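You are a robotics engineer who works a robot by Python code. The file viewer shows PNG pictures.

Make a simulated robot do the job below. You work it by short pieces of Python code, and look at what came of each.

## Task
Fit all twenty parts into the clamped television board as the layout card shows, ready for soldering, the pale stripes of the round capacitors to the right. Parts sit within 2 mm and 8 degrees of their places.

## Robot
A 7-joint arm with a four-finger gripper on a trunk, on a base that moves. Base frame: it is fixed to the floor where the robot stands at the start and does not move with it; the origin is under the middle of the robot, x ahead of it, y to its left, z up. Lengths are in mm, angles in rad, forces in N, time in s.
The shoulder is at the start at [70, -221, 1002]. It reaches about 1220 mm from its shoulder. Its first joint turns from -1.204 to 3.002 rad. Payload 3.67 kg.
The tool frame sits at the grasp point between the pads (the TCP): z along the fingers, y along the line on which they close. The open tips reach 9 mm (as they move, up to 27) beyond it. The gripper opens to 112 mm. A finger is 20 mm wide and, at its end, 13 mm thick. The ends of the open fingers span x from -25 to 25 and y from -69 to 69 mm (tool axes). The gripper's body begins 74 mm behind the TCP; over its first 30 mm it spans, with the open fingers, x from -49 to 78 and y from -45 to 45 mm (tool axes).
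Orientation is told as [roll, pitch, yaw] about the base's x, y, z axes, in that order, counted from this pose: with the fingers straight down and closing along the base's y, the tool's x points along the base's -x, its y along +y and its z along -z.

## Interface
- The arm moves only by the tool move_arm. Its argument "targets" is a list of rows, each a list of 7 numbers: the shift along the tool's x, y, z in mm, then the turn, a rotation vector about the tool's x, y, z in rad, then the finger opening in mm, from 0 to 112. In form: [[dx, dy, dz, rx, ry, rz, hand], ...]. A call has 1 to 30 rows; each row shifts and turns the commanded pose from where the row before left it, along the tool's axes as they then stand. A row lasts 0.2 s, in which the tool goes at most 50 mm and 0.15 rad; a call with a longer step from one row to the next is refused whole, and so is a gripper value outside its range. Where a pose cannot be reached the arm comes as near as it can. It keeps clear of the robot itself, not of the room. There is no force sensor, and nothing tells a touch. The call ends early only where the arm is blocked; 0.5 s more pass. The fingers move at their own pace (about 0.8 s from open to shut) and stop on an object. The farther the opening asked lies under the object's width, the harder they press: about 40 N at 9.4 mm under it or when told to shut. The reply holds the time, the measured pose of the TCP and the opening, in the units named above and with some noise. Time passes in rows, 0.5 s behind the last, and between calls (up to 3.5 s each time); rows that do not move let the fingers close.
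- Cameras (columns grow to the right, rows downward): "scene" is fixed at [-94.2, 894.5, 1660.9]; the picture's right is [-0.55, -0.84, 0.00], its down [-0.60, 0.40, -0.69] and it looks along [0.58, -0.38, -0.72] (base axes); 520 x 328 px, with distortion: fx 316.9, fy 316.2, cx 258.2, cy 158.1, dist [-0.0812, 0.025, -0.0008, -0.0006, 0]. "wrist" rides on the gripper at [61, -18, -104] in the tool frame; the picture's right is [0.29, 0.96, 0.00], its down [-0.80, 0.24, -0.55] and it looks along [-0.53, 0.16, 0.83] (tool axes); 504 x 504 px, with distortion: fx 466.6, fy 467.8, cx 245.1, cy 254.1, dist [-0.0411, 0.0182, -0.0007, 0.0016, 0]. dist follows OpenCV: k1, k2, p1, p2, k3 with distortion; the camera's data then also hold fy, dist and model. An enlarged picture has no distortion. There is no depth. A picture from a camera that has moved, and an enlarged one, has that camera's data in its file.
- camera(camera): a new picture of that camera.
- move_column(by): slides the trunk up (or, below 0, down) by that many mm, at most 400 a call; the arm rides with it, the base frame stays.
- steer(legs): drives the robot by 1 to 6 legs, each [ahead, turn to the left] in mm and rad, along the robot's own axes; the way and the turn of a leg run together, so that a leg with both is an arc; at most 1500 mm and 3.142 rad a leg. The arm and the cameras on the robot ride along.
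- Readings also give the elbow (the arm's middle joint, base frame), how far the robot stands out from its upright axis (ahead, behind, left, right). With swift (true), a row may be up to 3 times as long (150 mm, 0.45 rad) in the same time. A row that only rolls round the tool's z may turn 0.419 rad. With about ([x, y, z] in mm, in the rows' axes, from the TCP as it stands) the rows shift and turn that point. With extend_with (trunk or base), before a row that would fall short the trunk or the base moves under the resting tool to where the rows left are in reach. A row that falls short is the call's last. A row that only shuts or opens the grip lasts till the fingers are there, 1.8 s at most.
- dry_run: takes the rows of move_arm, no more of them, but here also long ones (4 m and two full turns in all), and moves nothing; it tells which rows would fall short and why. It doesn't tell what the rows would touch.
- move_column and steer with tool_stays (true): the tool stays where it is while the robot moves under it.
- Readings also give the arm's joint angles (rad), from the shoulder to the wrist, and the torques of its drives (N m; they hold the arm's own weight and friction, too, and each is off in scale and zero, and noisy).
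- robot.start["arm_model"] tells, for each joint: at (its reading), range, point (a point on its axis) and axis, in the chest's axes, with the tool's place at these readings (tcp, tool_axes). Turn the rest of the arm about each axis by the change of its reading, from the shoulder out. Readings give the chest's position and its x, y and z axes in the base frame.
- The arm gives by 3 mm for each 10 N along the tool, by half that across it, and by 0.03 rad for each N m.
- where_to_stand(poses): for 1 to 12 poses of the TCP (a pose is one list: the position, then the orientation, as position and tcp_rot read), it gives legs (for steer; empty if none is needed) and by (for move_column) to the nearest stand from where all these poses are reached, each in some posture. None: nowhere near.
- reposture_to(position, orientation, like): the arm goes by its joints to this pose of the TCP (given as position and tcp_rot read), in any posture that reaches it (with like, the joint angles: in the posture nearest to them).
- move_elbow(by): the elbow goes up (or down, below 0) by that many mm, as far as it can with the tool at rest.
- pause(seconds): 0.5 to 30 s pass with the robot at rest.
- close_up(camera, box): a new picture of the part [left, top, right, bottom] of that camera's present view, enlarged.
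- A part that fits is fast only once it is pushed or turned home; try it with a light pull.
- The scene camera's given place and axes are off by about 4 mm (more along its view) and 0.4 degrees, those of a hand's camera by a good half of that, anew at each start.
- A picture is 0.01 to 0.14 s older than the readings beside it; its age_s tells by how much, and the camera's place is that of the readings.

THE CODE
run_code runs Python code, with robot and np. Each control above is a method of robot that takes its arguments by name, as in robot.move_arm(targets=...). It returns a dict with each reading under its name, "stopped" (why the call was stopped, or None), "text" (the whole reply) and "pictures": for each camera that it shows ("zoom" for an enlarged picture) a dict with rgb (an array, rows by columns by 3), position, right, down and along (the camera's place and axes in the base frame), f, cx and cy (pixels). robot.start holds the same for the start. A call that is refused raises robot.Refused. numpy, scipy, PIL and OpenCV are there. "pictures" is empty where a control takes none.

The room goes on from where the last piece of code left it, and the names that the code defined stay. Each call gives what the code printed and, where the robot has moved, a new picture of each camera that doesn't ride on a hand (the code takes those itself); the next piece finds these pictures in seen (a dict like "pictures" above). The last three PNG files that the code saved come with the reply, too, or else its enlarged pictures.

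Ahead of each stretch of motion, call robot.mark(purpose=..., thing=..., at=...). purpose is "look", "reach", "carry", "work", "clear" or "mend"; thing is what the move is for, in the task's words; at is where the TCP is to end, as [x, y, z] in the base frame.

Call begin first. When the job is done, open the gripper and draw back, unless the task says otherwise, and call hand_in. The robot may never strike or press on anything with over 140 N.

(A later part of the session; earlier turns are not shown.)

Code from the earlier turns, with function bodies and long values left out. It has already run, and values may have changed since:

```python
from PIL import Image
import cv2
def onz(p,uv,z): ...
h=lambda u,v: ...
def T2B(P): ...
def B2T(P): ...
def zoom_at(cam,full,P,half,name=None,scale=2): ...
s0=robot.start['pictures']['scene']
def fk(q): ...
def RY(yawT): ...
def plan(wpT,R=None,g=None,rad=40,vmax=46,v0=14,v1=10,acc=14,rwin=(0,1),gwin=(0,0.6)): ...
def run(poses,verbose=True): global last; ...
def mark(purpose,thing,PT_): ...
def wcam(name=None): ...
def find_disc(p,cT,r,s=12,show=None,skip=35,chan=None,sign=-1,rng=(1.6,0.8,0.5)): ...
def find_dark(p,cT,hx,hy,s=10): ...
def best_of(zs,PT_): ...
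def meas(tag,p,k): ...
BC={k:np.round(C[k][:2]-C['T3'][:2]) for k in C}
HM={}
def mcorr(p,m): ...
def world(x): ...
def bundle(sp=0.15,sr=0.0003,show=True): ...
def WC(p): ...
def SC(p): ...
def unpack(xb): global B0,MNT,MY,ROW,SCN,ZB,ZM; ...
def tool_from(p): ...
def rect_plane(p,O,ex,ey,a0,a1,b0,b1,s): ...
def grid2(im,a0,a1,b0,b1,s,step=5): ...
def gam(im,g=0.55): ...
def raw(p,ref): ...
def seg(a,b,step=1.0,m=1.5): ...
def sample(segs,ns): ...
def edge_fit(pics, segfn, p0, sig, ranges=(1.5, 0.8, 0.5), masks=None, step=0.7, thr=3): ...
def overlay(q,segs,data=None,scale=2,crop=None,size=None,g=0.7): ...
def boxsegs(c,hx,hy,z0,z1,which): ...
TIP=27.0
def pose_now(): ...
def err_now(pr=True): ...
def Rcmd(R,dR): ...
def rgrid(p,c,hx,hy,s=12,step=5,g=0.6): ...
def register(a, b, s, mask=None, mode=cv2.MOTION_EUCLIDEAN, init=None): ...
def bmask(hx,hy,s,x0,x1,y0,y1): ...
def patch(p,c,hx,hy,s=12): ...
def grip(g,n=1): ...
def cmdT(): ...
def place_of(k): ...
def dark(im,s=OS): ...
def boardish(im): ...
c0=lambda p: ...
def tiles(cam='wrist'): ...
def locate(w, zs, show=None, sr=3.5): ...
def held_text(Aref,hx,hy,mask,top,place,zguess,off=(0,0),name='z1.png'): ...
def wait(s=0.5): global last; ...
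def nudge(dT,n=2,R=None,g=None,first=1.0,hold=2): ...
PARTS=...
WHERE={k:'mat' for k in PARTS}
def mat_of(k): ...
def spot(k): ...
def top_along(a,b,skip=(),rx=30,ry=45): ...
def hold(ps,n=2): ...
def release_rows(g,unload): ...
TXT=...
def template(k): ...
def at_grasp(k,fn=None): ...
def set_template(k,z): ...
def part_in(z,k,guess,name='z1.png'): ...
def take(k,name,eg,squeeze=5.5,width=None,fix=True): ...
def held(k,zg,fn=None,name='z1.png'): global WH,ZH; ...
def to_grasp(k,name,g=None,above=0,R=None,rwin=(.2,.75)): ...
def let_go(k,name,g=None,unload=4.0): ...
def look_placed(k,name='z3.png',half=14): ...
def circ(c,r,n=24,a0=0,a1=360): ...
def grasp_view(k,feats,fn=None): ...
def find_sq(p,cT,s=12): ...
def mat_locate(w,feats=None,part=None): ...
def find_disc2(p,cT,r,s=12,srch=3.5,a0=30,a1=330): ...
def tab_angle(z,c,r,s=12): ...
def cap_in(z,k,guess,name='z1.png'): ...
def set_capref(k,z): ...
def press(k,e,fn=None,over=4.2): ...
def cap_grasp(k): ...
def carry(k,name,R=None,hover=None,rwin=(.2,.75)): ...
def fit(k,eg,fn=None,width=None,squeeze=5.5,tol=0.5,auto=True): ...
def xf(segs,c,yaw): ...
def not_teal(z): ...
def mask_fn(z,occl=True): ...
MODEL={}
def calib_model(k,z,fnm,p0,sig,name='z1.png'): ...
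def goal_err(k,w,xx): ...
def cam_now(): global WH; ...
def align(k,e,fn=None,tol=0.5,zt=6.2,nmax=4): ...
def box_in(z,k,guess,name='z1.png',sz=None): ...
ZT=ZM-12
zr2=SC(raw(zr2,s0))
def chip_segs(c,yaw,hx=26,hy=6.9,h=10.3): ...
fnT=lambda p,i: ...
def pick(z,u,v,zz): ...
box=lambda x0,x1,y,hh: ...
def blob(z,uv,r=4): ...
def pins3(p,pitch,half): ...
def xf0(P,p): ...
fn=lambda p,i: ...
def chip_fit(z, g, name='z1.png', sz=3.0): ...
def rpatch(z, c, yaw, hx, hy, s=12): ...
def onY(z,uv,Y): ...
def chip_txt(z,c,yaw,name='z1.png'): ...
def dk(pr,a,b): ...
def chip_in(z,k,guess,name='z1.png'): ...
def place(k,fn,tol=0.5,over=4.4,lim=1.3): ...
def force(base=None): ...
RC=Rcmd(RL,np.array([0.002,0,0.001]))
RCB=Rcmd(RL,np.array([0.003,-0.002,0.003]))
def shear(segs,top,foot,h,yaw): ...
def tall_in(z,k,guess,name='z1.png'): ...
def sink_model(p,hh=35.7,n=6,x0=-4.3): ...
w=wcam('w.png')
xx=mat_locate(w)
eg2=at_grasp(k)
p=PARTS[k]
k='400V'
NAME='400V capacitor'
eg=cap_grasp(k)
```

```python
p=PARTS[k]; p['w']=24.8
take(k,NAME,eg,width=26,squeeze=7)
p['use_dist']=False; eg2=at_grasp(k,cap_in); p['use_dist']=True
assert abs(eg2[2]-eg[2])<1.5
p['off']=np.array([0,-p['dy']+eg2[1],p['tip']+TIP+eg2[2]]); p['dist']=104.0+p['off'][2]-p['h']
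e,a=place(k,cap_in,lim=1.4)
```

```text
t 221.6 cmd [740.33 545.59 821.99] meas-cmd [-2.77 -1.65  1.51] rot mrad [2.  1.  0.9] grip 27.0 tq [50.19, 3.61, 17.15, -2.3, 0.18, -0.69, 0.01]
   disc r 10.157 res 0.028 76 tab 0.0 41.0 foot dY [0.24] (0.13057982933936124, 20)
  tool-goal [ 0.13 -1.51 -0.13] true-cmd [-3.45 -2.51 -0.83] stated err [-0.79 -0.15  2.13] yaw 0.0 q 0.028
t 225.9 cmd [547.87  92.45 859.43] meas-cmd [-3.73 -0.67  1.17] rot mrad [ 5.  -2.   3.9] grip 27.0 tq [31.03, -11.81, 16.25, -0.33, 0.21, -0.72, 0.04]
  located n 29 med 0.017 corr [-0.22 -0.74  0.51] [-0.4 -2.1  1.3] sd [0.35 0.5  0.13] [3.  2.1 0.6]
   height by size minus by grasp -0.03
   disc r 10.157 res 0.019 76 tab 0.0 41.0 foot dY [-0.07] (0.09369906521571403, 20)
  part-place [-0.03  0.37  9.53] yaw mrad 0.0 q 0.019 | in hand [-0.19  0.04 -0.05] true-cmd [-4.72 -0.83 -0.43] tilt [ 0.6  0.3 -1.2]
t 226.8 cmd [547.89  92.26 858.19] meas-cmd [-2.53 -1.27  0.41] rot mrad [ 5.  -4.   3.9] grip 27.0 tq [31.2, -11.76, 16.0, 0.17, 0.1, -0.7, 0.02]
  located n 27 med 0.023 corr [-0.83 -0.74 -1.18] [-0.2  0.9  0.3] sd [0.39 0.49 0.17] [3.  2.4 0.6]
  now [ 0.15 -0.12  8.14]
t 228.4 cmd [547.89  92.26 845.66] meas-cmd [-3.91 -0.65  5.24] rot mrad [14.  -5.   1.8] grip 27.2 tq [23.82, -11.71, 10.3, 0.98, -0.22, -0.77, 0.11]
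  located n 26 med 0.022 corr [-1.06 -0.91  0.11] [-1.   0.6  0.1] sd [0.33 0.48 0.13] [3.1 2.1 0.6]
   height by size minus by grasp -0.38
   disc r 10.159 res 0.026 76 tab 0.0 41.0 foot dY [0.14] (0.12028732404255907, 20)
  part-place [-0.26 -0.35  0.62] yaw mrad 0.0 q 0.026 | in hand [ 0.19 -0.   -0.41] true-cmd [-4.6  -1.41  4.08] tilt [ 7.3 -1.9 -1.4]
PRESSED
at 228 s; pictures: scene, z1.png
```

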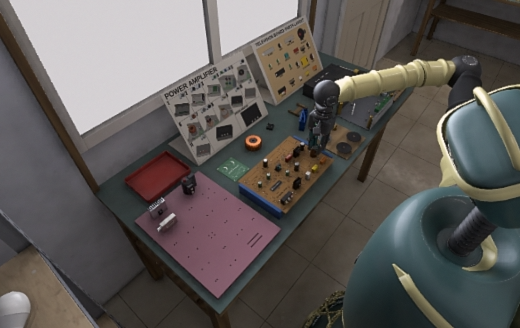

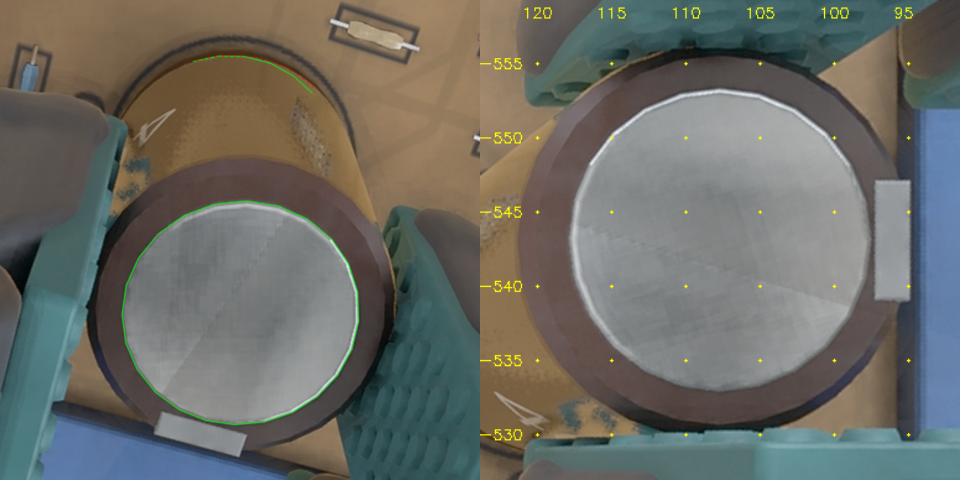

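```python
nudge([0,0,-1.3],1,hold=1); e,a=held(k,0.3,cap_in)
```

```text
t 228.9 cmd [547.89  92.26 844.36] meas-cmd [-3.78 -0.58  6.54] rot mrad [12.  -3.   1.8] grip 27.2 tq [23.03, -12.21, 9.63, 0.55, -0.19, -0.72, 0.06]
  located n 26 med 0.02 corr [-1.07 -0.85  0.04] [-1.2  0.9  0.2] sd [0.33 0.49 0.13] [3.1 2.1 0.6]
   height by size minus by grasp -0.34
   disc r 10.155 res 0.024 76 tab 0.0 41.0 foot dY [0.1] (0.09281813344034737, 20)
  part-place [-0.17 -0.28  0.55] yaw mrad 0.0 q 0.024 | in hand [ 0.22  0.02 -0.36] true-cmd [-4.47 -1.32  5.36] tilt [ 6.1 -0.4 -1.1]
at 229 s; pictures: scene, z1.png
```

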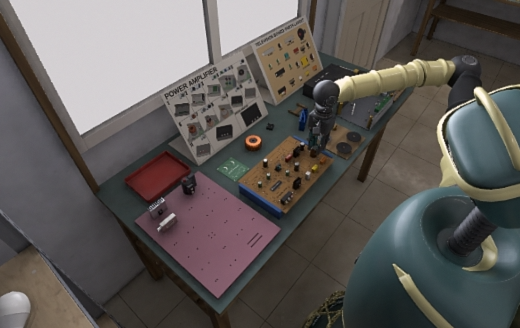

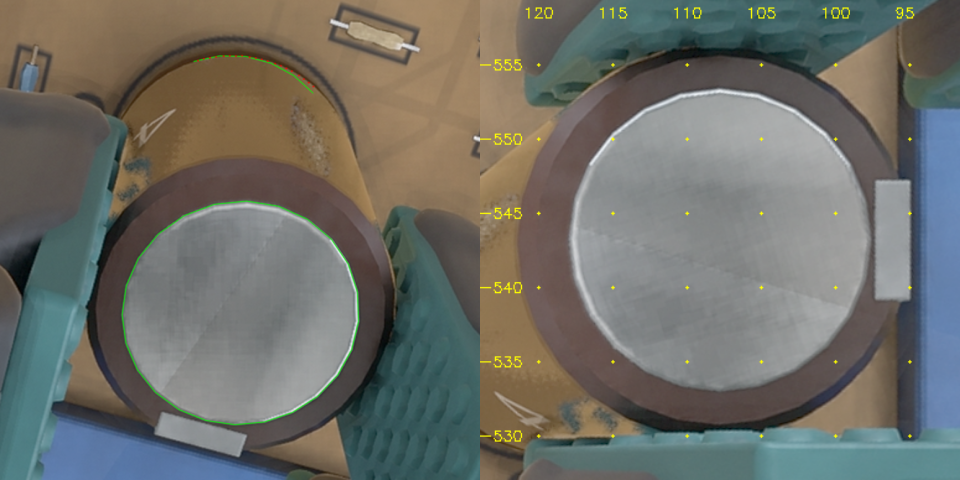

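```python
pp=B2T(onz(zr2,[h(557,553),h(711,616)],ZT)); print(pp,np.linalg.norm(pp[0]-pp[1]))
cT=pp.mean(0)+[0,-14,0]
fnT=lambda p,i:xf(boxsegs((0,0),p[3],p[4],0,p[5],'tf tb tl tr')+boxsegs((0,0),p[6],p[7],6,10,'tl bl bf'),np.r_[p[:2],ZT],p[2])
pT,d,e_=edge_fit([zr2],fnT,[cT[0],cT[1],0,21,7.3,46.5,19,18],[1,1,.05,1,1,2,1,1],ranges=(1.5,1.0,.7)); print(pT,e_)
sg=fnT(pT,0)+xf([((a,14,0),(a,14,6)) for a in(-15,15)]+[((-13,16,15),(13,16,15)),((-13,16,37),(13,16,37))],np.r_[pT[:2],ZT],pT[2])
Image.fromarray(overlay(zr2,sg,None,2,g=0.5)).save('z1.png')
zoom_at('scene',s0,T2B([700,-178,790]),25,'z2.png'); print()
```

```text
[[ 707.44 -156.23  759.29]
 [ 679.41 -158.39  759.29]] 28.10951060230394
[ 693.25 -171.2     0.02   21.18   10.43   46.85   18.49   18.49] (0.11493281178323525, 293)
at 229 s; pictures: z1.png, z2.png
```

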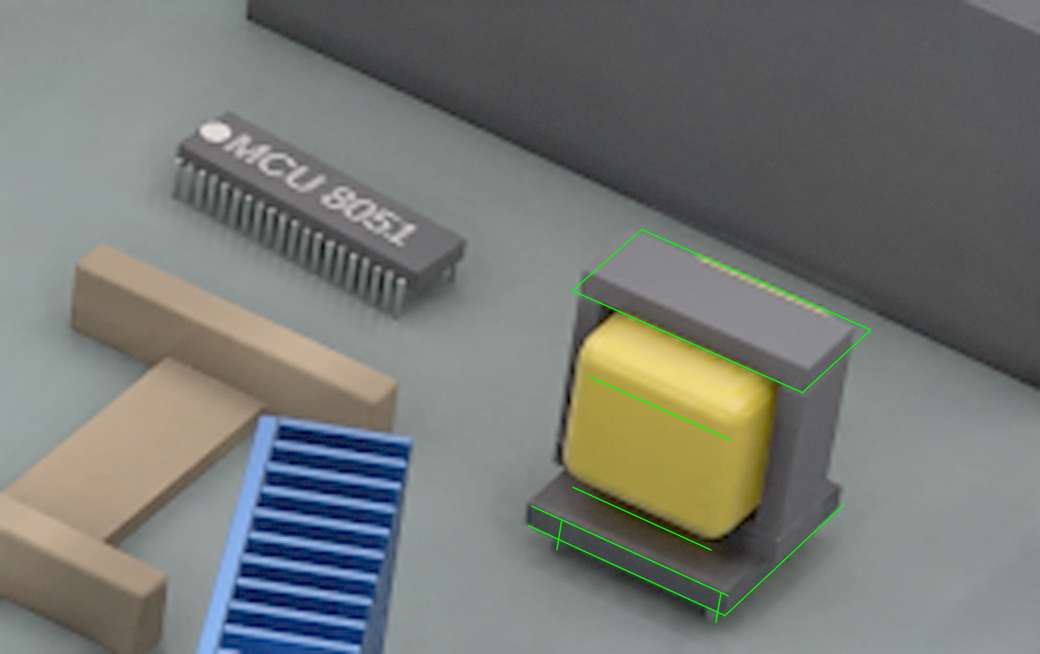

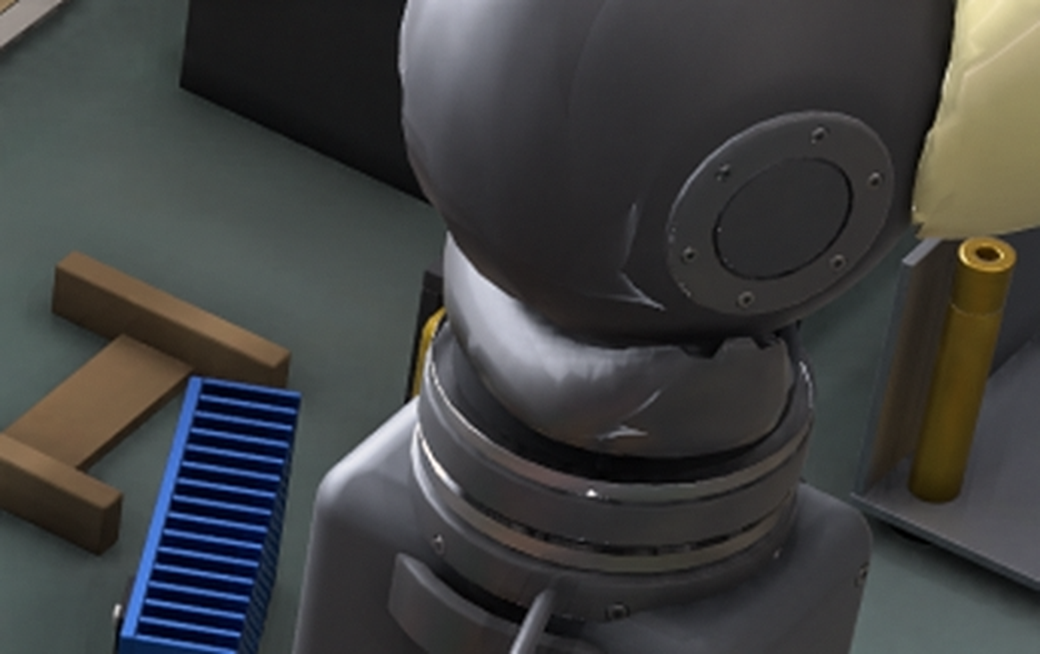

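```python
pT,d,e_=edge_fit([zr2],fnT,[693.4,-171.2,0.01,21,7.5,49.5,18.5,18.3],[1,1,.05,.5,.5,2,.5,.5],ranges=(1.2,.8,.6)); print(pT,e_)
let_go(k,NAME,g=35,unload=6.0); k='transformer'; NAME='transformer'
RCT=Rcmd(RY(-np.pi+pT[2]),np.array([0.001,-0.001,0.0])); EC=np.array([-4.6,-1.2,-0.8])
c=cmdT(); G=np.array([pT[0],pT[1],ZT+64+TIP]); D=G-EC
ps=hold(plan([[c[0],c[1],892],[D[0],D[1],892],D],RCT,46,rad=16,v0=10,v1=5,acc=13,rwin=(.18,.9),gwin=(.3,.6)),3)
mark('reach','transformer',[pT[0],pT[1],ZT+22+TIP]); r=run(ps)
wT=wcam('w.png'); zT=WC(zoom_at('wrist',wT,T2B([pT[0],pT[1],ZT+30]),115,'z1.png')); zsT=SC(zoom_at('scene',s0,T2B([pT[0],pT[1],ZT+35]),22,'z2.png'))
```

```text
[ 693.73 -170.84    0.02   20.8     7.57   49.41   19.     18.11] (0.0696360062550925, 294)
t 234.3 cmd [ 698.33 -169.64  851.09] meas-cmd [-4.51 -1.07 -0.09] rot mrad [-1.  -0.   4.6] grip 45.3 tq [37.07, -15.27, 17.72, -0.08, 0.18, -0.77, 0.05]
at 234 s; pictures: scene, w.png, z1.png, z2.png
```

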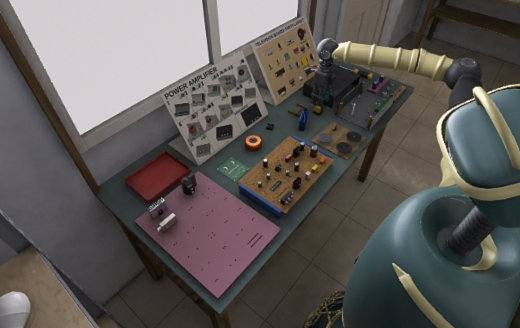

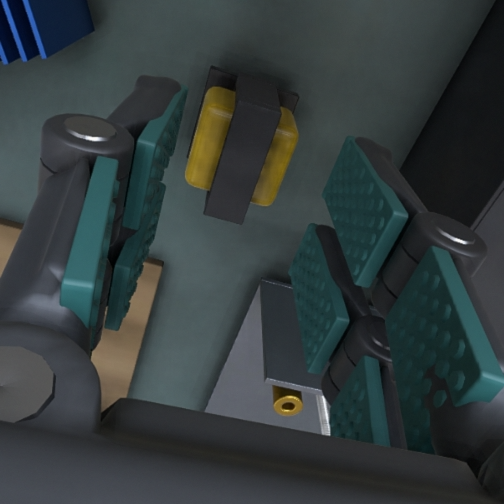

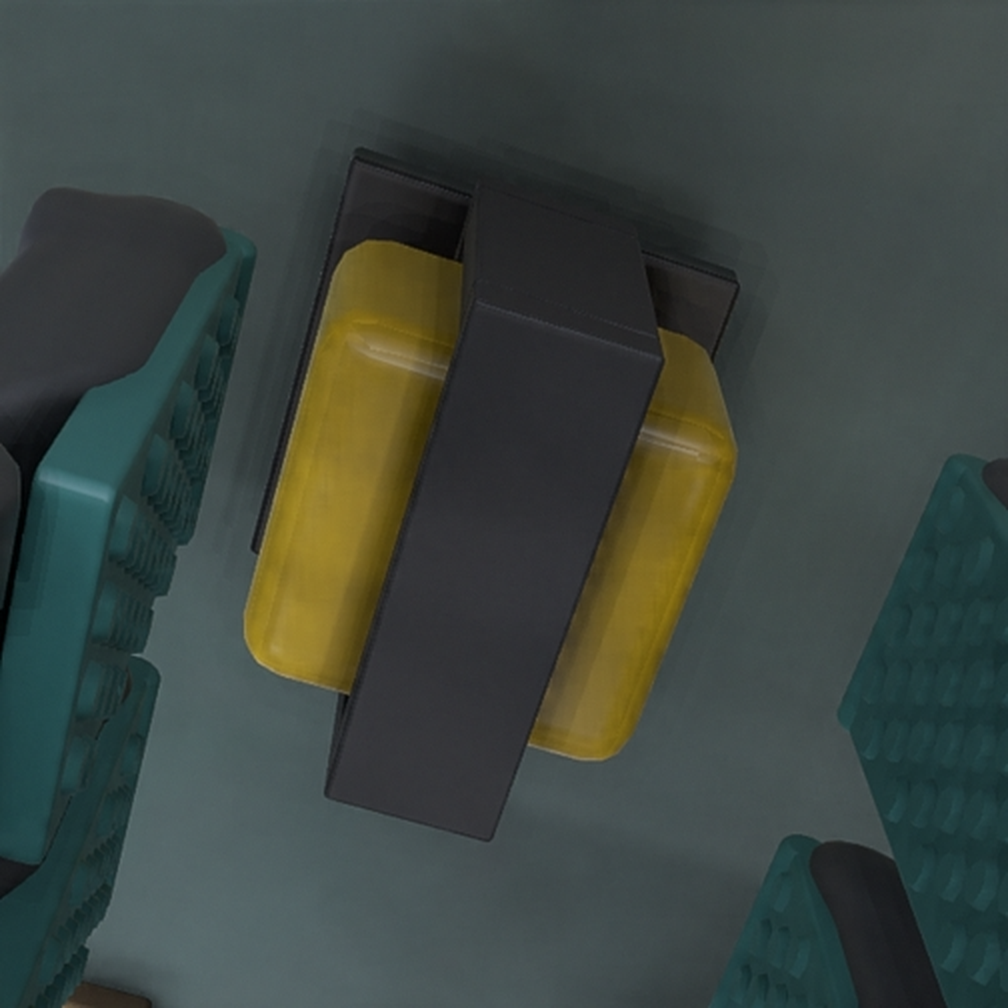

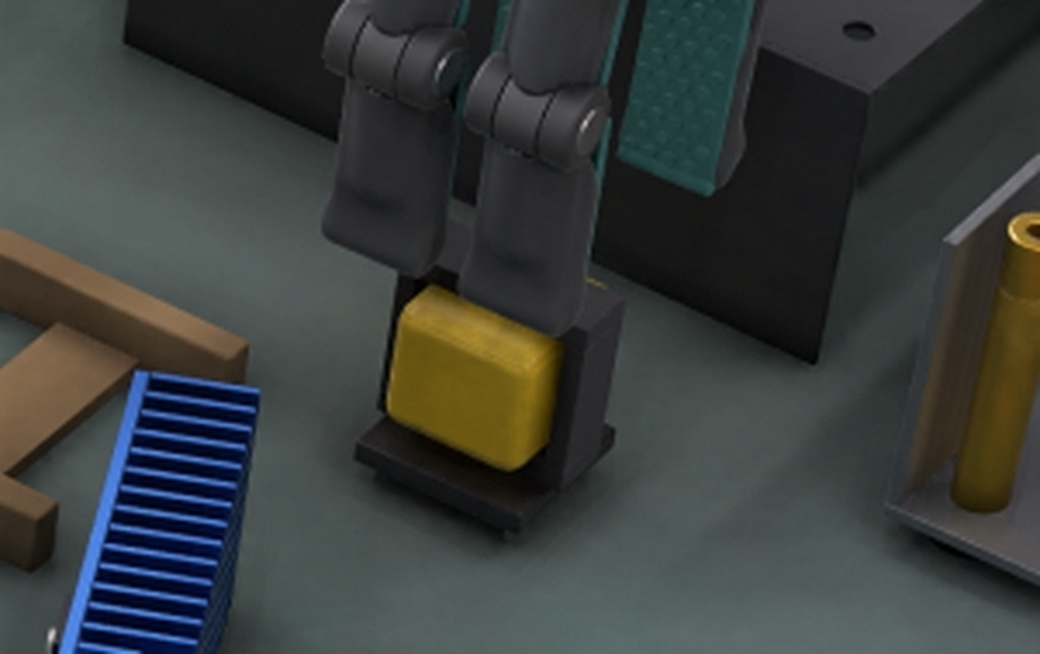

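```python
print(pT, EC, cmdT())
print(B2T(RCT[:,0]),B2T(RCT[:,1]),B2T(RCT[:,2]))
print(B2T(RCB[:,0]),B2T(RCB[:,1]),B2T(RCB[:,2]))
print(B2T(RC[:,0]),B2T(RC[:,1]),B2T(RC[:,2]))
c=np.array([pT[0],pT[1],ZT])
def tr_core(p):
    return xf(boxsegs(np.zeros(3),p[3],p[4],0,p[5],'tf tb tl tr'),np.array([p[0],p[1],ZT]),p[2])
Image.fromarray(overlay(zT,tr_core(pT),None,2,g=0.6)).save('z1.png')
Image.fromarray(overlay(zsT,tr_core(pT),None,2,g=0.6)).save('z2.png')
Image.fromarray(cv2.resize(gam(np.asarray(wT['rgb']),0.7),None,fx=2,fy=2,interpolation=cv2.INTER_CUBIC)).save('z3.png')
```

```text
[ 693.73 -170.84    0.02   20.8     7.57   49.41   19.     18.11] [-4.6 -1.2 -0.8] [ 698.33 -169.64  851.09]
[ 1.    0.02 -0.  ] [ 0.02 -1.    0.  ] [-0. -0. -1.]
[ 0.  1. -0.] [ 1. -0. -0.] [-0. -0. -1.]
[ 0.  1. -0.] [ 1. -0.  0.] [-0. -0. -1.]
at 234 s; pictures: z1.png, z2.png, z3.png
```

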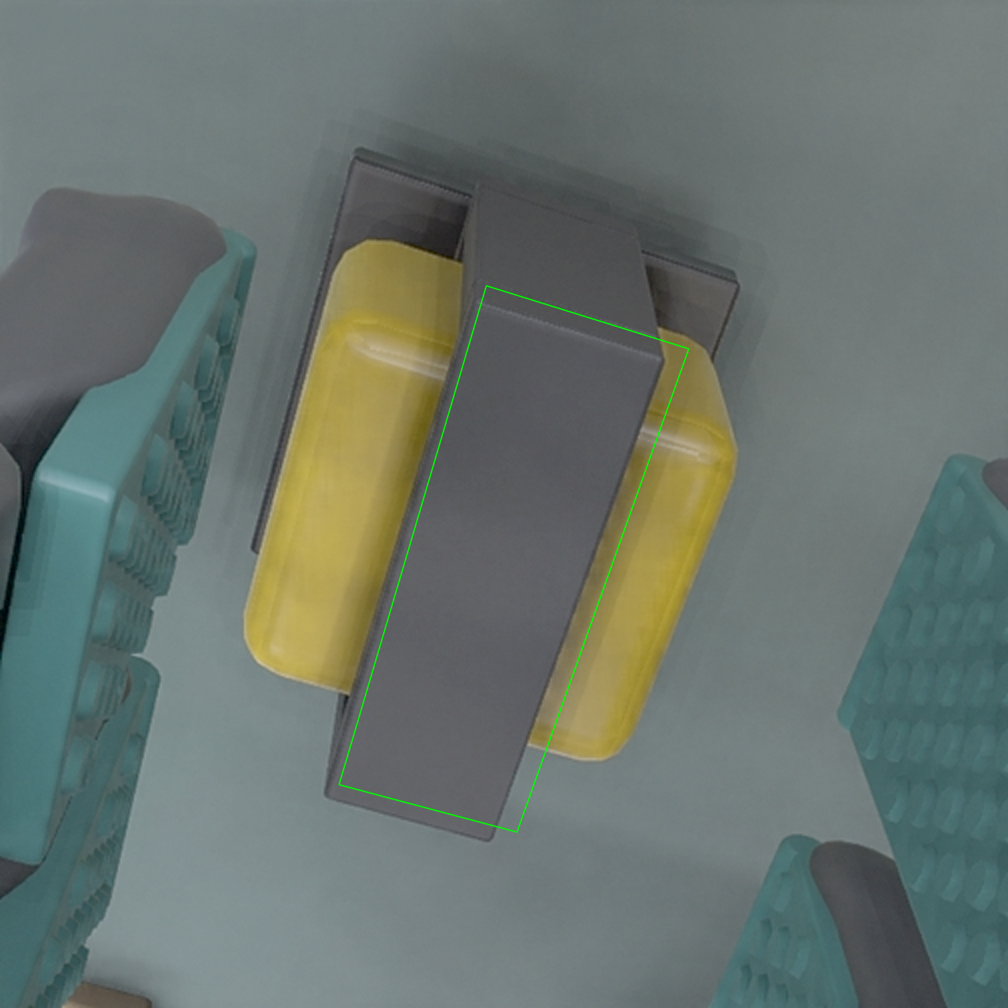

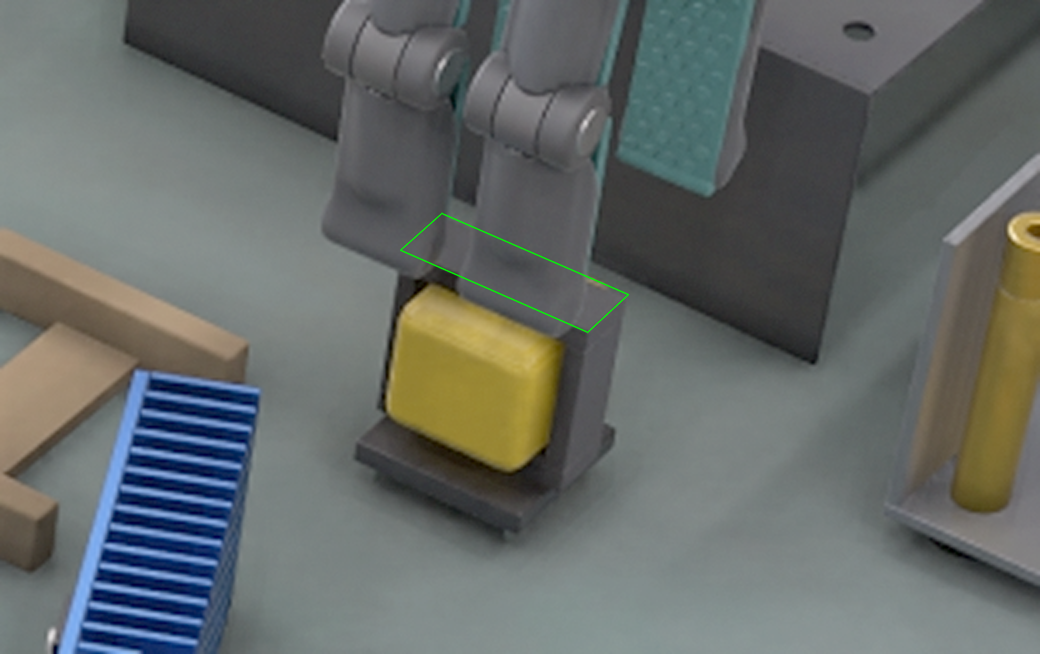

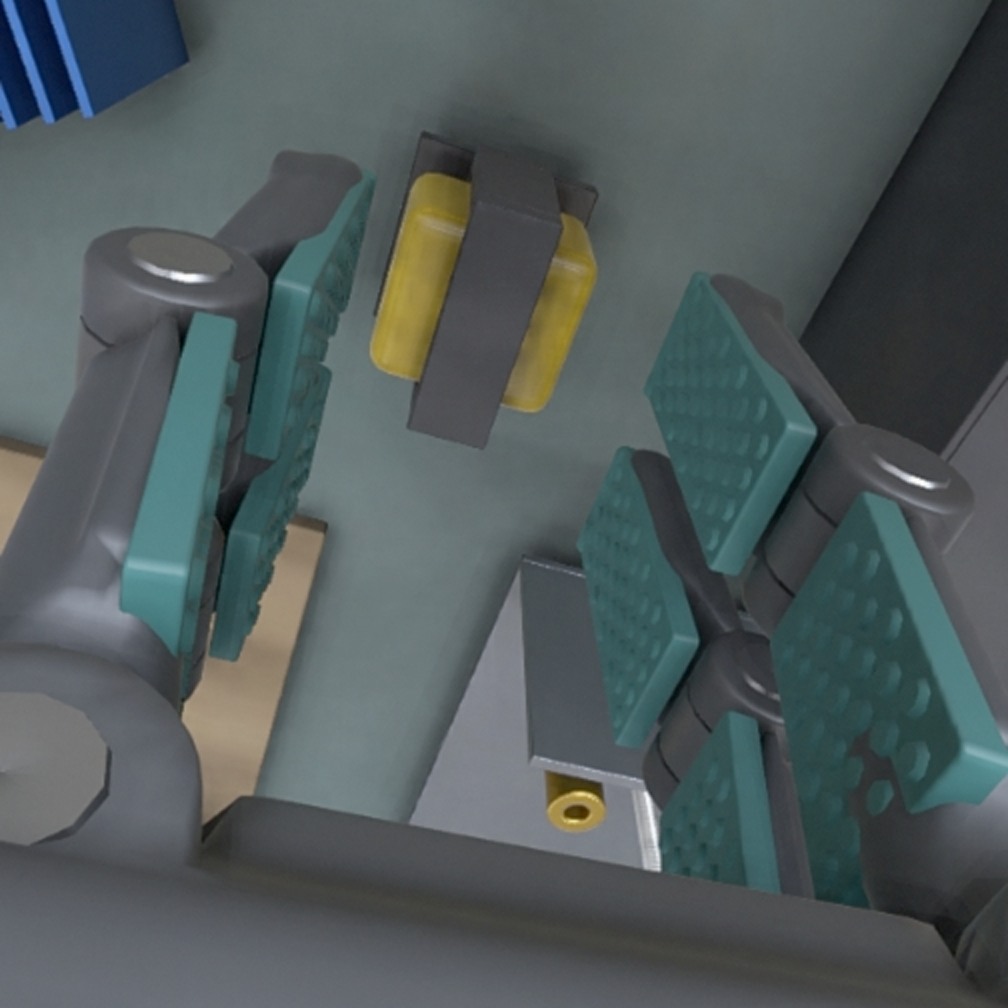

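```python
def tr_segs(p,i):
    x,y,a,hx,hy,H,bx,by,zb1,zb0=p[:10]
    if i==0:
        sg=boxsegs(np.zeros(3),hx,hy,0,H,'tf tb tl tr')
        sg+=[((bx,by,zb1),(bx,hy+1.5,zb1)),((bx,-by,zb1),(bx,-hy-2.5,zb1)),((bx,by,zb1),(bx-10,by,zb1)),((-bx,by,zb1),(-bx+20,by,zb1)),((bx,-by,zb1),(bx-7,-by,zb1)),
             ((bx,by,zb0),(bx,hy+2.5,zb0)),((bx,-by,zb0),(bx,-hy-3.5,zb0)),((hx,-hy,H),(hx,-hy,zb1+6)),((hx,hy,H),(hx,hy,zb1+6))]
    else:
        sg=[((-bx,by,zb1),(bx,by,zb1)),((-bx,by,zb0),(bx,by,zb0)),((-bx,by,zb0),(-bx,-by,zb0)),((bx,by,zb1),(bx,hy+2,zb1)),((bx,by,zb1),(bx,by,zb0)),((-bx,-by,zb1),(-bx,-by,zb0)),((-hx,-hy,H-2),(-hx,-hy,zb1+6)),((-hx,-hy,H),(-hx,hy-4,H)),((hx,hy,zb1+2),(hx,hy,H-14))]
    return xf(sg,np.array([x,y,ZT]),a)
p0=np.array([693.0,-169.6,0.02,20.8,7.0,49.4,19,18.1,10,6])
p,d,e=edge_fit([zT,zsT],tr_segs,p0,[2,2,.04,1,1,1,1,1,.7,.7],ranges=(1.5,.8,.5,.35),thr=1.0,step=.5); print(p,e); pT2=p
Image.fromarray(overlay(zT,tr_segs(p,0),d[0],2,g=0.6)).save('z1.png')
Image.fromarray(overlay(zsT,tr_segs(p,1),d[1],2,g=0.6)).save('z2.png')
P,R=tool_from(wT); print(B2T(P),B2T(P)-cmdT())
```

```text
[ 692.91 -169.36    0.01   20.71    7.33   50.92   18.63   17.73   11.03    6.85] (0.052393134772515663, 875)
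[ 692.23 -171.1   850.13] [-6.1  -1.46 -0.96]
at 234 s; pictures: z1.png, z2.png
```

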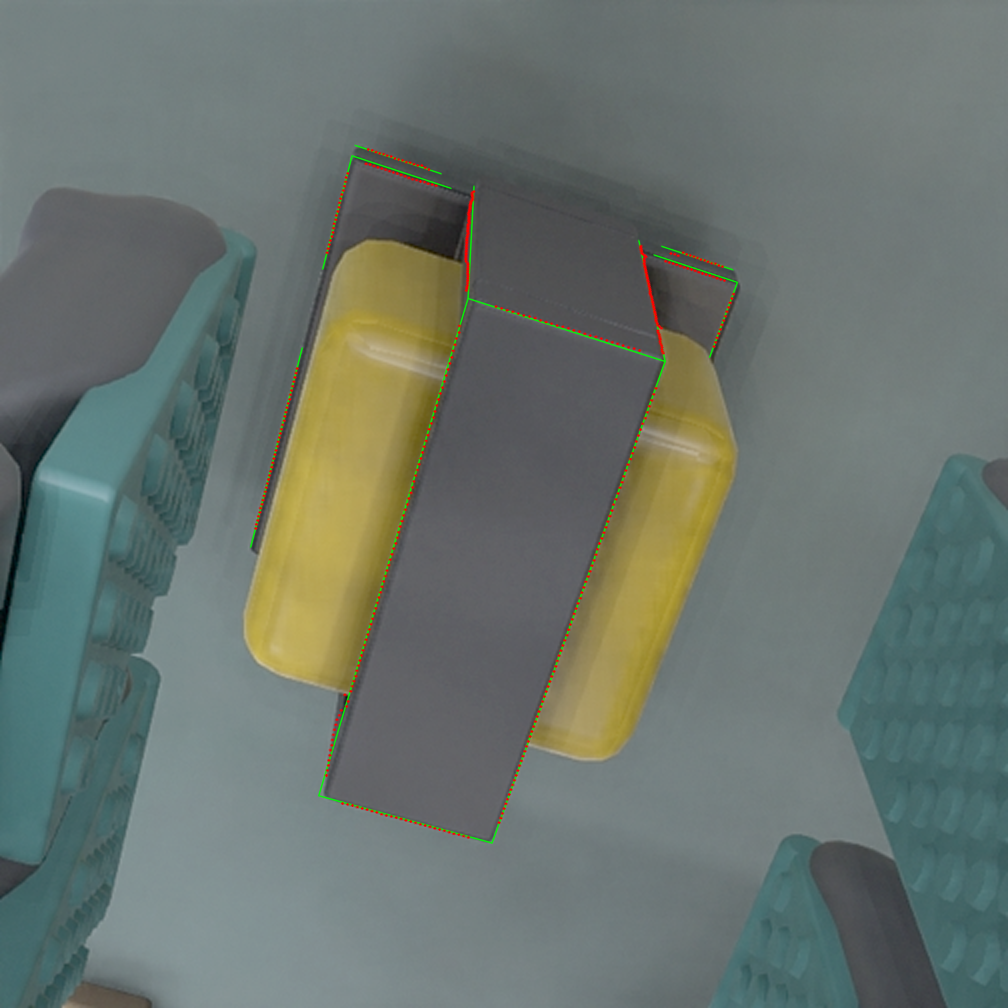

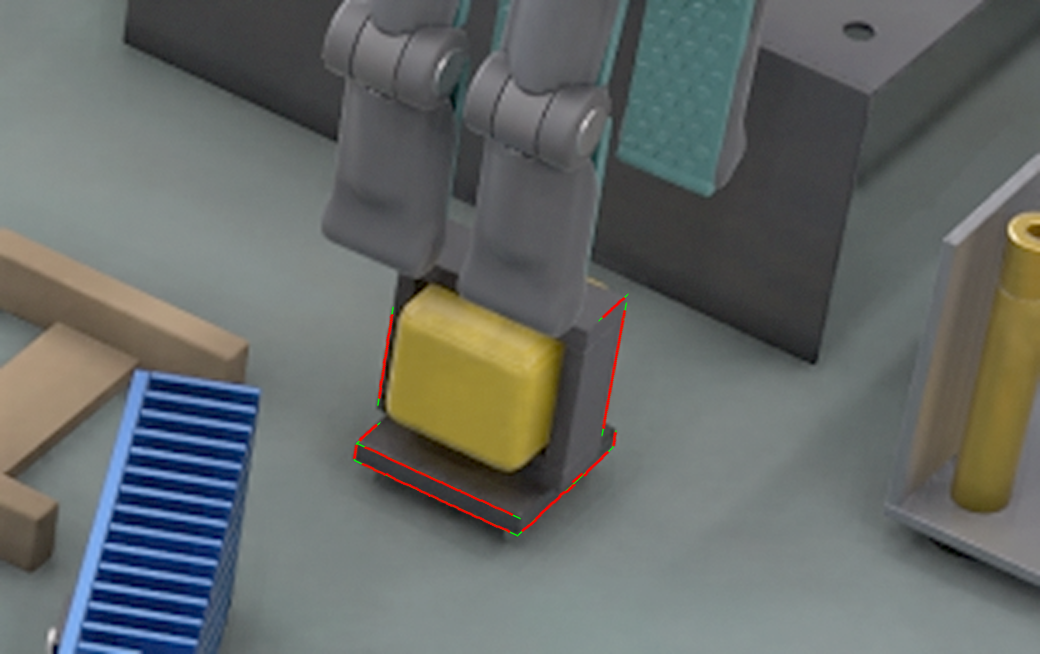

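```python
for k,p in PARTS.items(): print(k,p['k'],place_of(p['k']).round(1),p['w'],p['ly'],p['h'],WHERE[k])
print({j:np.round(HM[j]-BC[j.split('_')[0]],2) for j in HM if j.split('_')[0] in('T1','T4','Q4','TU1')})
zs=SC(zoom_at('scene',s0,T2B(place_of('T1')+[40,40,10]),45,'z1.png'))
zs=SC(zoom_at('scene',s0,T2B(place_of('T1')+[0,0,0]),18,'z2.png'))
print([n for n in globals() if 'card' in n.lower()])
```

```text
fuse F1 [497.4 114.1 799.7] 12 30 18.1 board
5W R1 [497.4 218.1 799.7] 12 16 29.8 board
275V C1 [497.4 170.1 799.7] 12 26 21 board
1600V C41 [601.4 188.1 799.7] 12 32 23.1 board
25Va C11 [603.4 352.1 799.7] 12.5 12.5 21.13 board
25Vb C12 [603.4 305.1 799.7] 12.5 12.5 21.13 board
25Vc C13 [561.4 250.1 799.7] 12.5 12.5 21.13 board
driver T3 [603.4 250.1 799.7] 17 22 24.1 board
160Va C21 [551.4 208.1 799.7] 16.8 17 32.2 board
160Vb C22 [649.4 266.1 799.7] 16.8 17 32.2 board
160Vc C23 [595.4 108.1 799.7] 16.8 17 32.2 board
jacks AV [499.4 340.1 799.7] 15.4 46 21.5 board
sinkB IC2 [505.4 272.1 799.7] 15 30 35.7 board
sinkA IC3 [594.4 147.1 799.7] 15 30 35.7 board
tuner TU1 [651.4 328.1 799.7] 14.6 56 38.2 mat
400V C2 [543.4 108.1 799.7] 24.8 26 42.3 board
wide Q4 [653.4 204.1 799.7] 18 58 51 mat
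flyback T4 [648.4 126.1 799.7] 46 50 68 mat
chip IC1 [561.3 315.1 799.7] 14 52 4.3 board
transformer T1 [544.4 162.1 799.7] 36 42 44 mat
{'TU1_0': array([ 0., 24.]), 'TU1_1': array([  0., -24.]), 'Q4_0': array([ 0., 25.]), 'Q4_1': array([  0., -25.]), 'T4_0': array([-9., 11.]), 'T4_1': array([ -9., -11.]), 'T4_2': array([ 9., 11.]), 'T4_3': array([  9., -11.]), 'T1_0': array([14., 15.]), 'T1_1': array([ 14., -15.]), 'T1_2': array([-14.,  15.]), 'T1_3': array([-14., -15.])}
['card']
at 234 s; pictures: z1.png, z2.png
```

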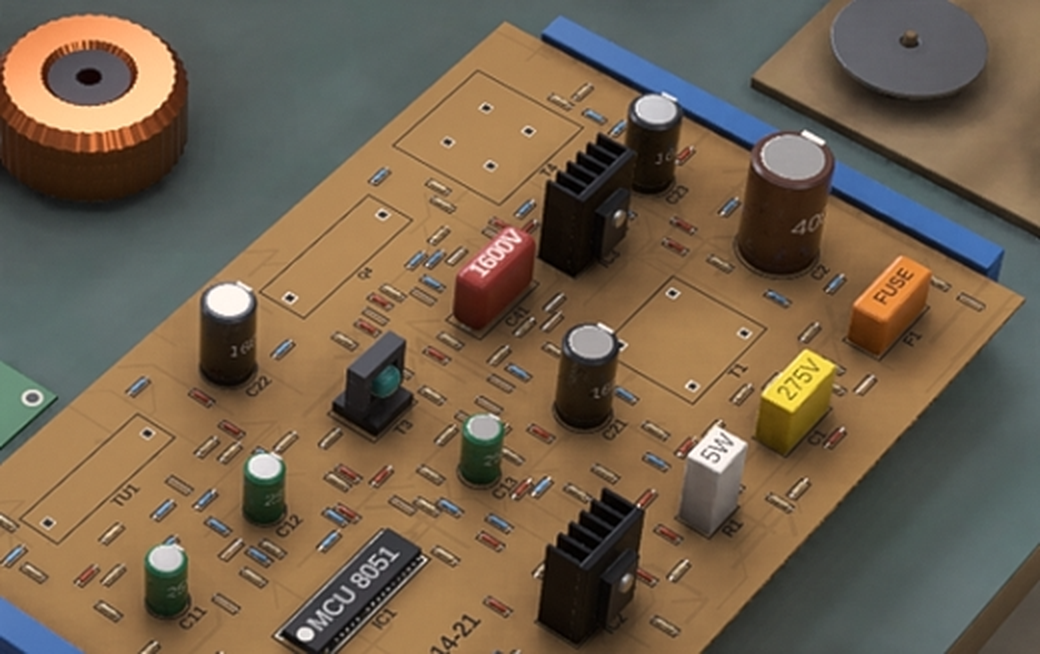

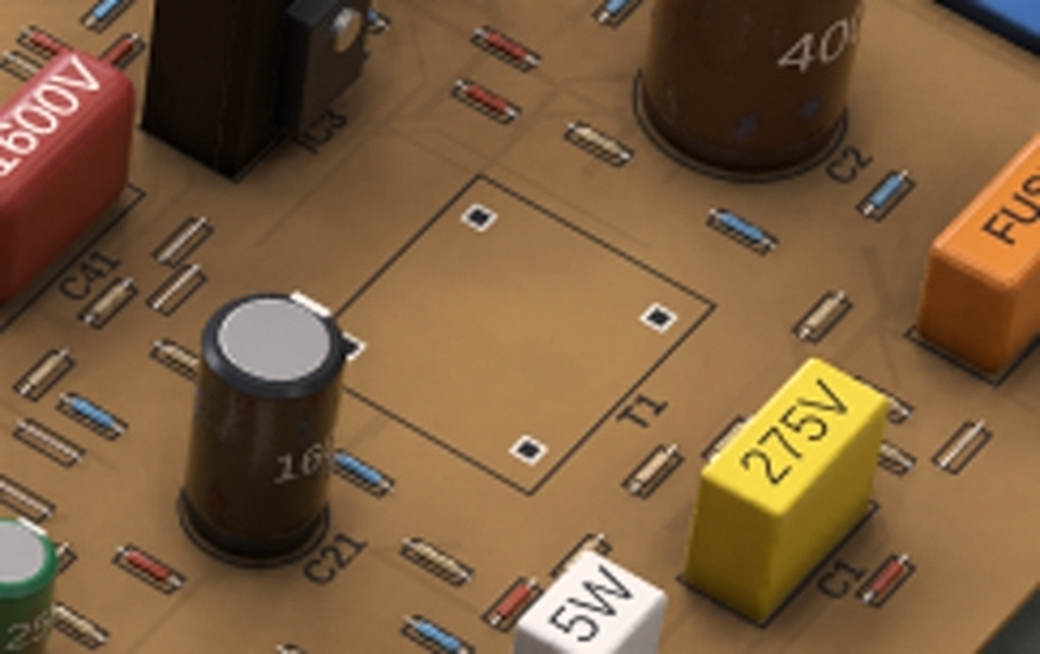

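```python
G=np.array([692.9,-169.6,ZT+6.85+13+TIP]); D=cmdT()+[0.7,1.4,0]; D[2]=G[2]+0.8
mark('reach','transformer',G)
c=cmdT()
run(hold(plan([[D[0],D[1],c[2]-12],D],RCT,45,rad=5,v0=8,v1=4,acc=8),3))
wT2=wcam('z3.png'); zT2=WC(zoom_at('wrist',wT2,T2B([G[0],G[1],ZT+40]),130))
Image.fromarray(overlay(zT2,tr_segs(pT2,0),None,2,g=0.6)).save('z1.png')
zsT2=SC(zoom_at('scene',s0,T2B([G[0],G[1],ZT+30]),22,'z2.png'))
P,R=tool_from(wT2); print(B2T(P),B2T(P)-cmdT())
```

```text
t 236.3 cmd [ 699.03 -168.24  806.94] meas-cmd [-3.33 -1.78  0.26] rot mrad [-1.  -0.   4.6] grip 45.3 tq [37.05, -13.32, 18.33, 0.37, 0.11, -0.73, 0.06]
[ 692.62 -168.59  806.8 ] [-6.41 -0.35 -0.14]
at 236 s; pictures: scene, z3.png, z1.png, z2.png
```

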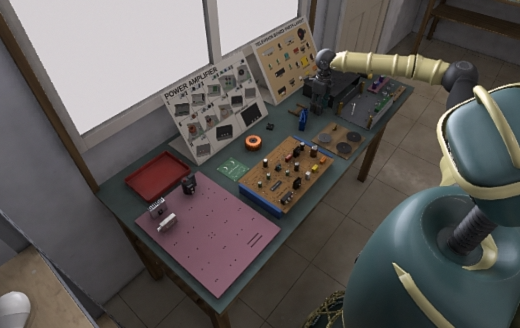

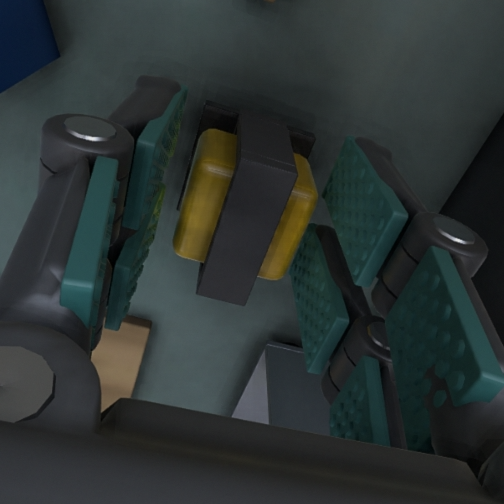

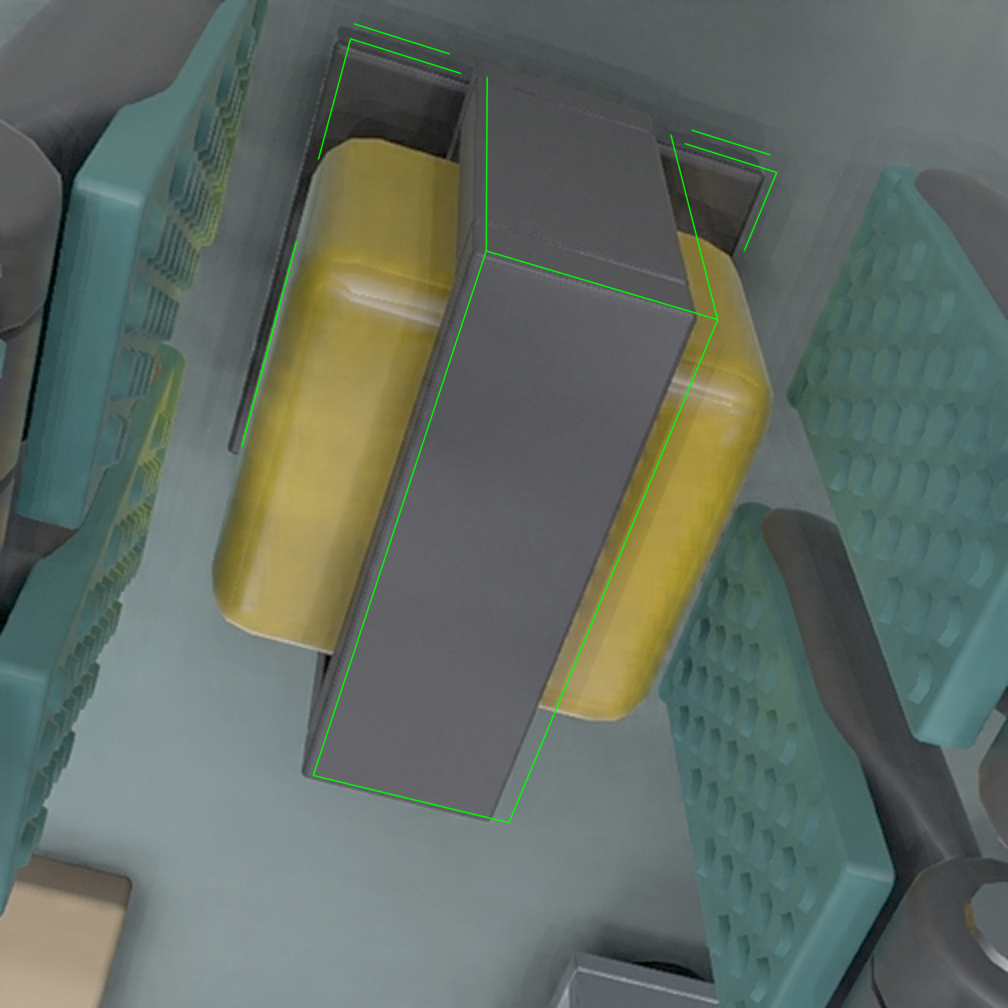

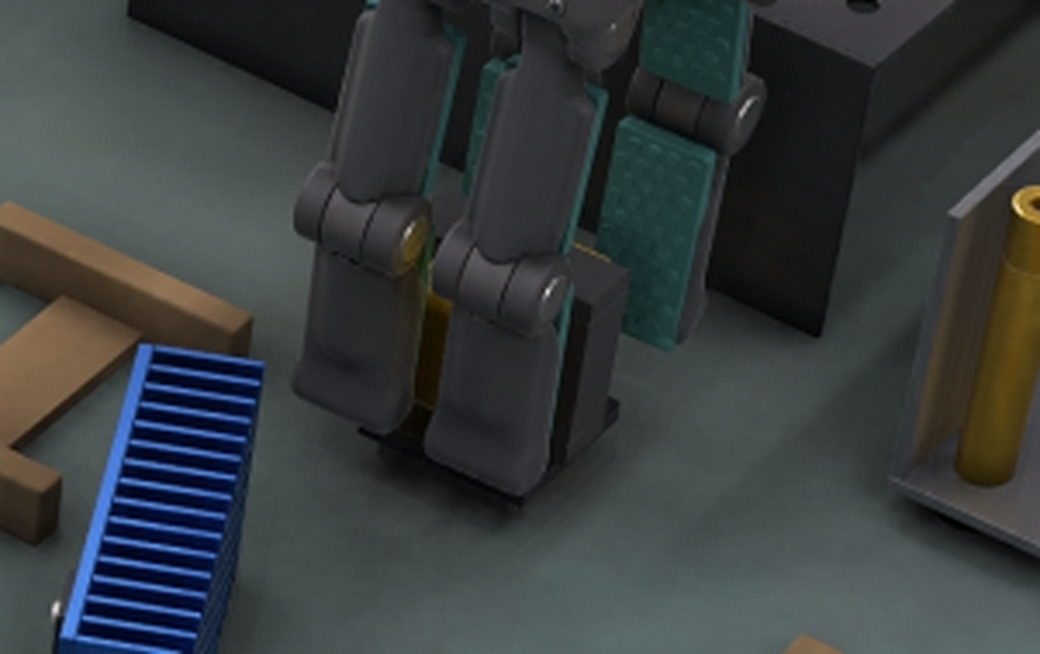

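```python
def tr_w(p,i):
    x,y,a,hx,hy,H,bx,by,zb1,zb0,dx,dy,dz=p
    if i==1: return tr_segs(p,1)
    sg=boxsegs(np.zeros(3),hx,hy,0,H,'tf tb tr')
    sg+=[((bx,by,zb1),(bx,hy+2.5,zb1)),((bx,-by,zb1),(bx,-hy-3.5,zb1)),((bx,by,zb1),(bx-10,by,zb1)),((-bx,by,zb1),(-bx+20,by,zb1)),((bx,-by,zb1),(bx-7,-by,zb1)),
         ((bx,by,zb0),(bx,hy+2.5,zb0)),((bx,-by,zb0),(bx,-hy-3.5,zb0)),((hx,-hy,H),(hx,-hy,zb1+12))]
    return xf(sg,np.array([x,y,ZT])+(np.array([dx,dy,dz]) if i==2 else 0),a)
p0=np.r_[692.9,-169.6,0.01,21,7,50.9,19,18,10.9,6.9,0,1.0,0]
p,d,e=edge_fit([zT,zsT,zT2],tr_w,p0,[2,2,.04,.3,.05,1,.3,.3,.7,.7,1.5,1.5,1],ranges=(.8,.5,.35),thr=1.0,step=.5); print(p,e); pT3=p
sg=tr_w(p,2)+xf(boxsegs(np.zeros(3),p[3],p[4],0,p[5],'tl'),np.array([p[0],p[1],ZT])+p[10:13],p[2])
c3=np.array([p[0],p[1],ZT])+p[10:13]
for yy in (16,17,18): sg+=xf([((-10,yy,6.9+33),(10,yy,6.9+33)),((-10,-yy,6.9+33),(10,-yy,6.9+33))],c3,p[2])
Image.fromarray(overlay(zT2,sg,d[2],2,g=0.6)).save('z1.png')
print(B2T(zT2['position']), c3)
```

```text
[ 692.96 -169.59    0.01   20.81    7.04   50.96   18.57   17.94   11.04    6.82   -0.59    1.08   -0.37] (0.03851663703430803, 1048)
[ 752.28 -149.36  910.66] [ 692.37 -168.51  758.92]
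at 236 s; pictures: z1.png
```

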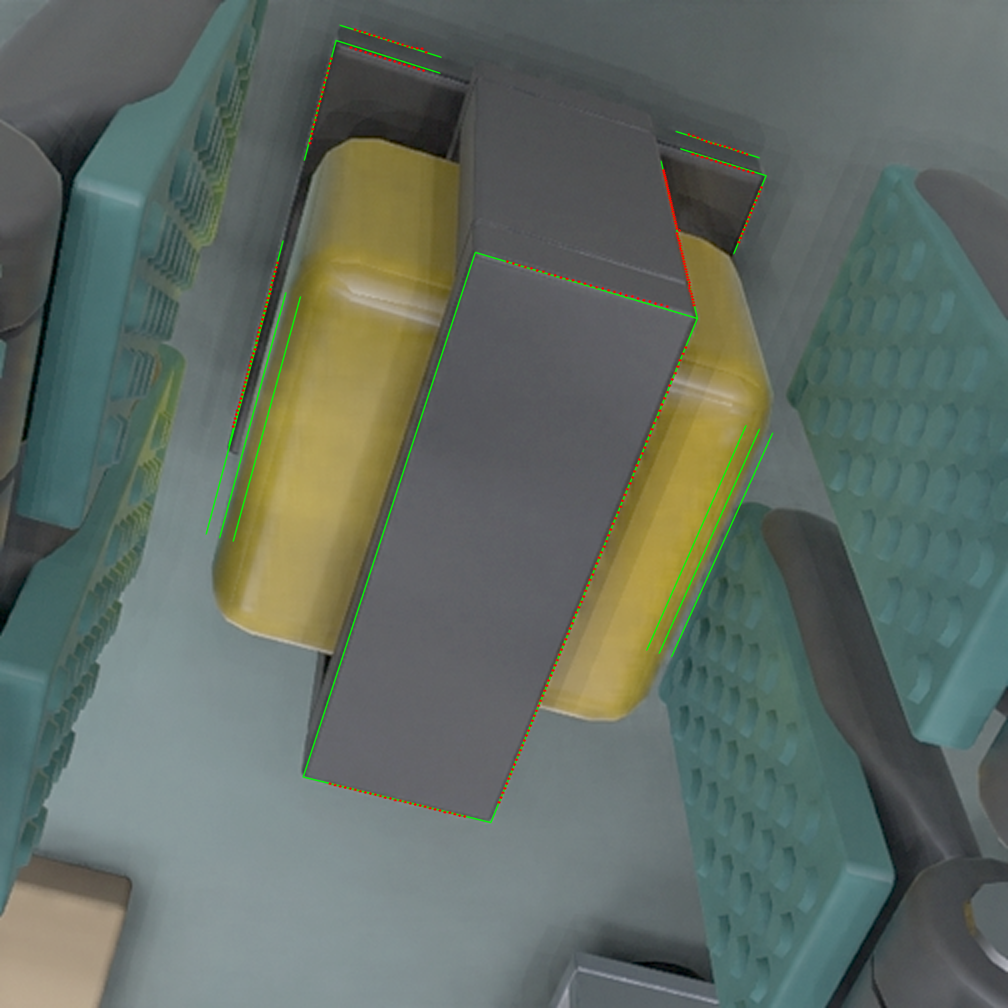

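```python
k='transformer'; p=PARTS[k]
def trm(q):
    hx,hy,H,bx,by,t=q
    sg=boxsegs(np.zeros(3),hx,hy,0,H,'tf tb tr')
    sg+=[((bx,by,t),(bx,hy+2.5,t)),((bx,-by,t),(bx,-hy-3.5,t)),((bx,by,t),(bx-10,by,t)),((bx,-by,t),(bx-7,-by,t)),((hx,-hy,H),(hx,-hy,t+12))]
    return sg
TRM=trm([20.81,7.04,44.14,18.57,17.94,4.22])
p.update(h=44.14,tip=14,w=36,ly=42,half=125,dist=100.78,off=np.array([0.0,0.25,41.06]))
grip(27.5)
w=wcam('z3.png'); z=WC(zoom_at('wrist',w,T2B([G[0],G[1],ZT+40]),130)); zT4=z
MODEL[k]=TRM
c,a,q=tall_in(z,k,np.array([692.4,-168.5,ZT+6.8])); P,R=tool_from(w); print(c,a,B2T(P)-c)
```

```text
t 236.9 cmd [ 699.03 -168.24  806.94] meas-cmd [-3.39 -3.02  0.86] rot mrad [-1.  -1.   4.6] grip 34.0 tq [35.76, -13.5, 17.03, 0.92, 0.4, -0.52, 0.07]
   box dz -0.01 fit [  0.02 254.  ]
   top [  0.83  -0.82 767.02] foot-top [-0.35 -0.01] [  0.03 254.  ]
[ 692.84 -169.33  767.02] 0.01941866275097851 [ 0.82 -0.01 40.95]
at 237 s; pictures: scene, z3.png, z1.png
```

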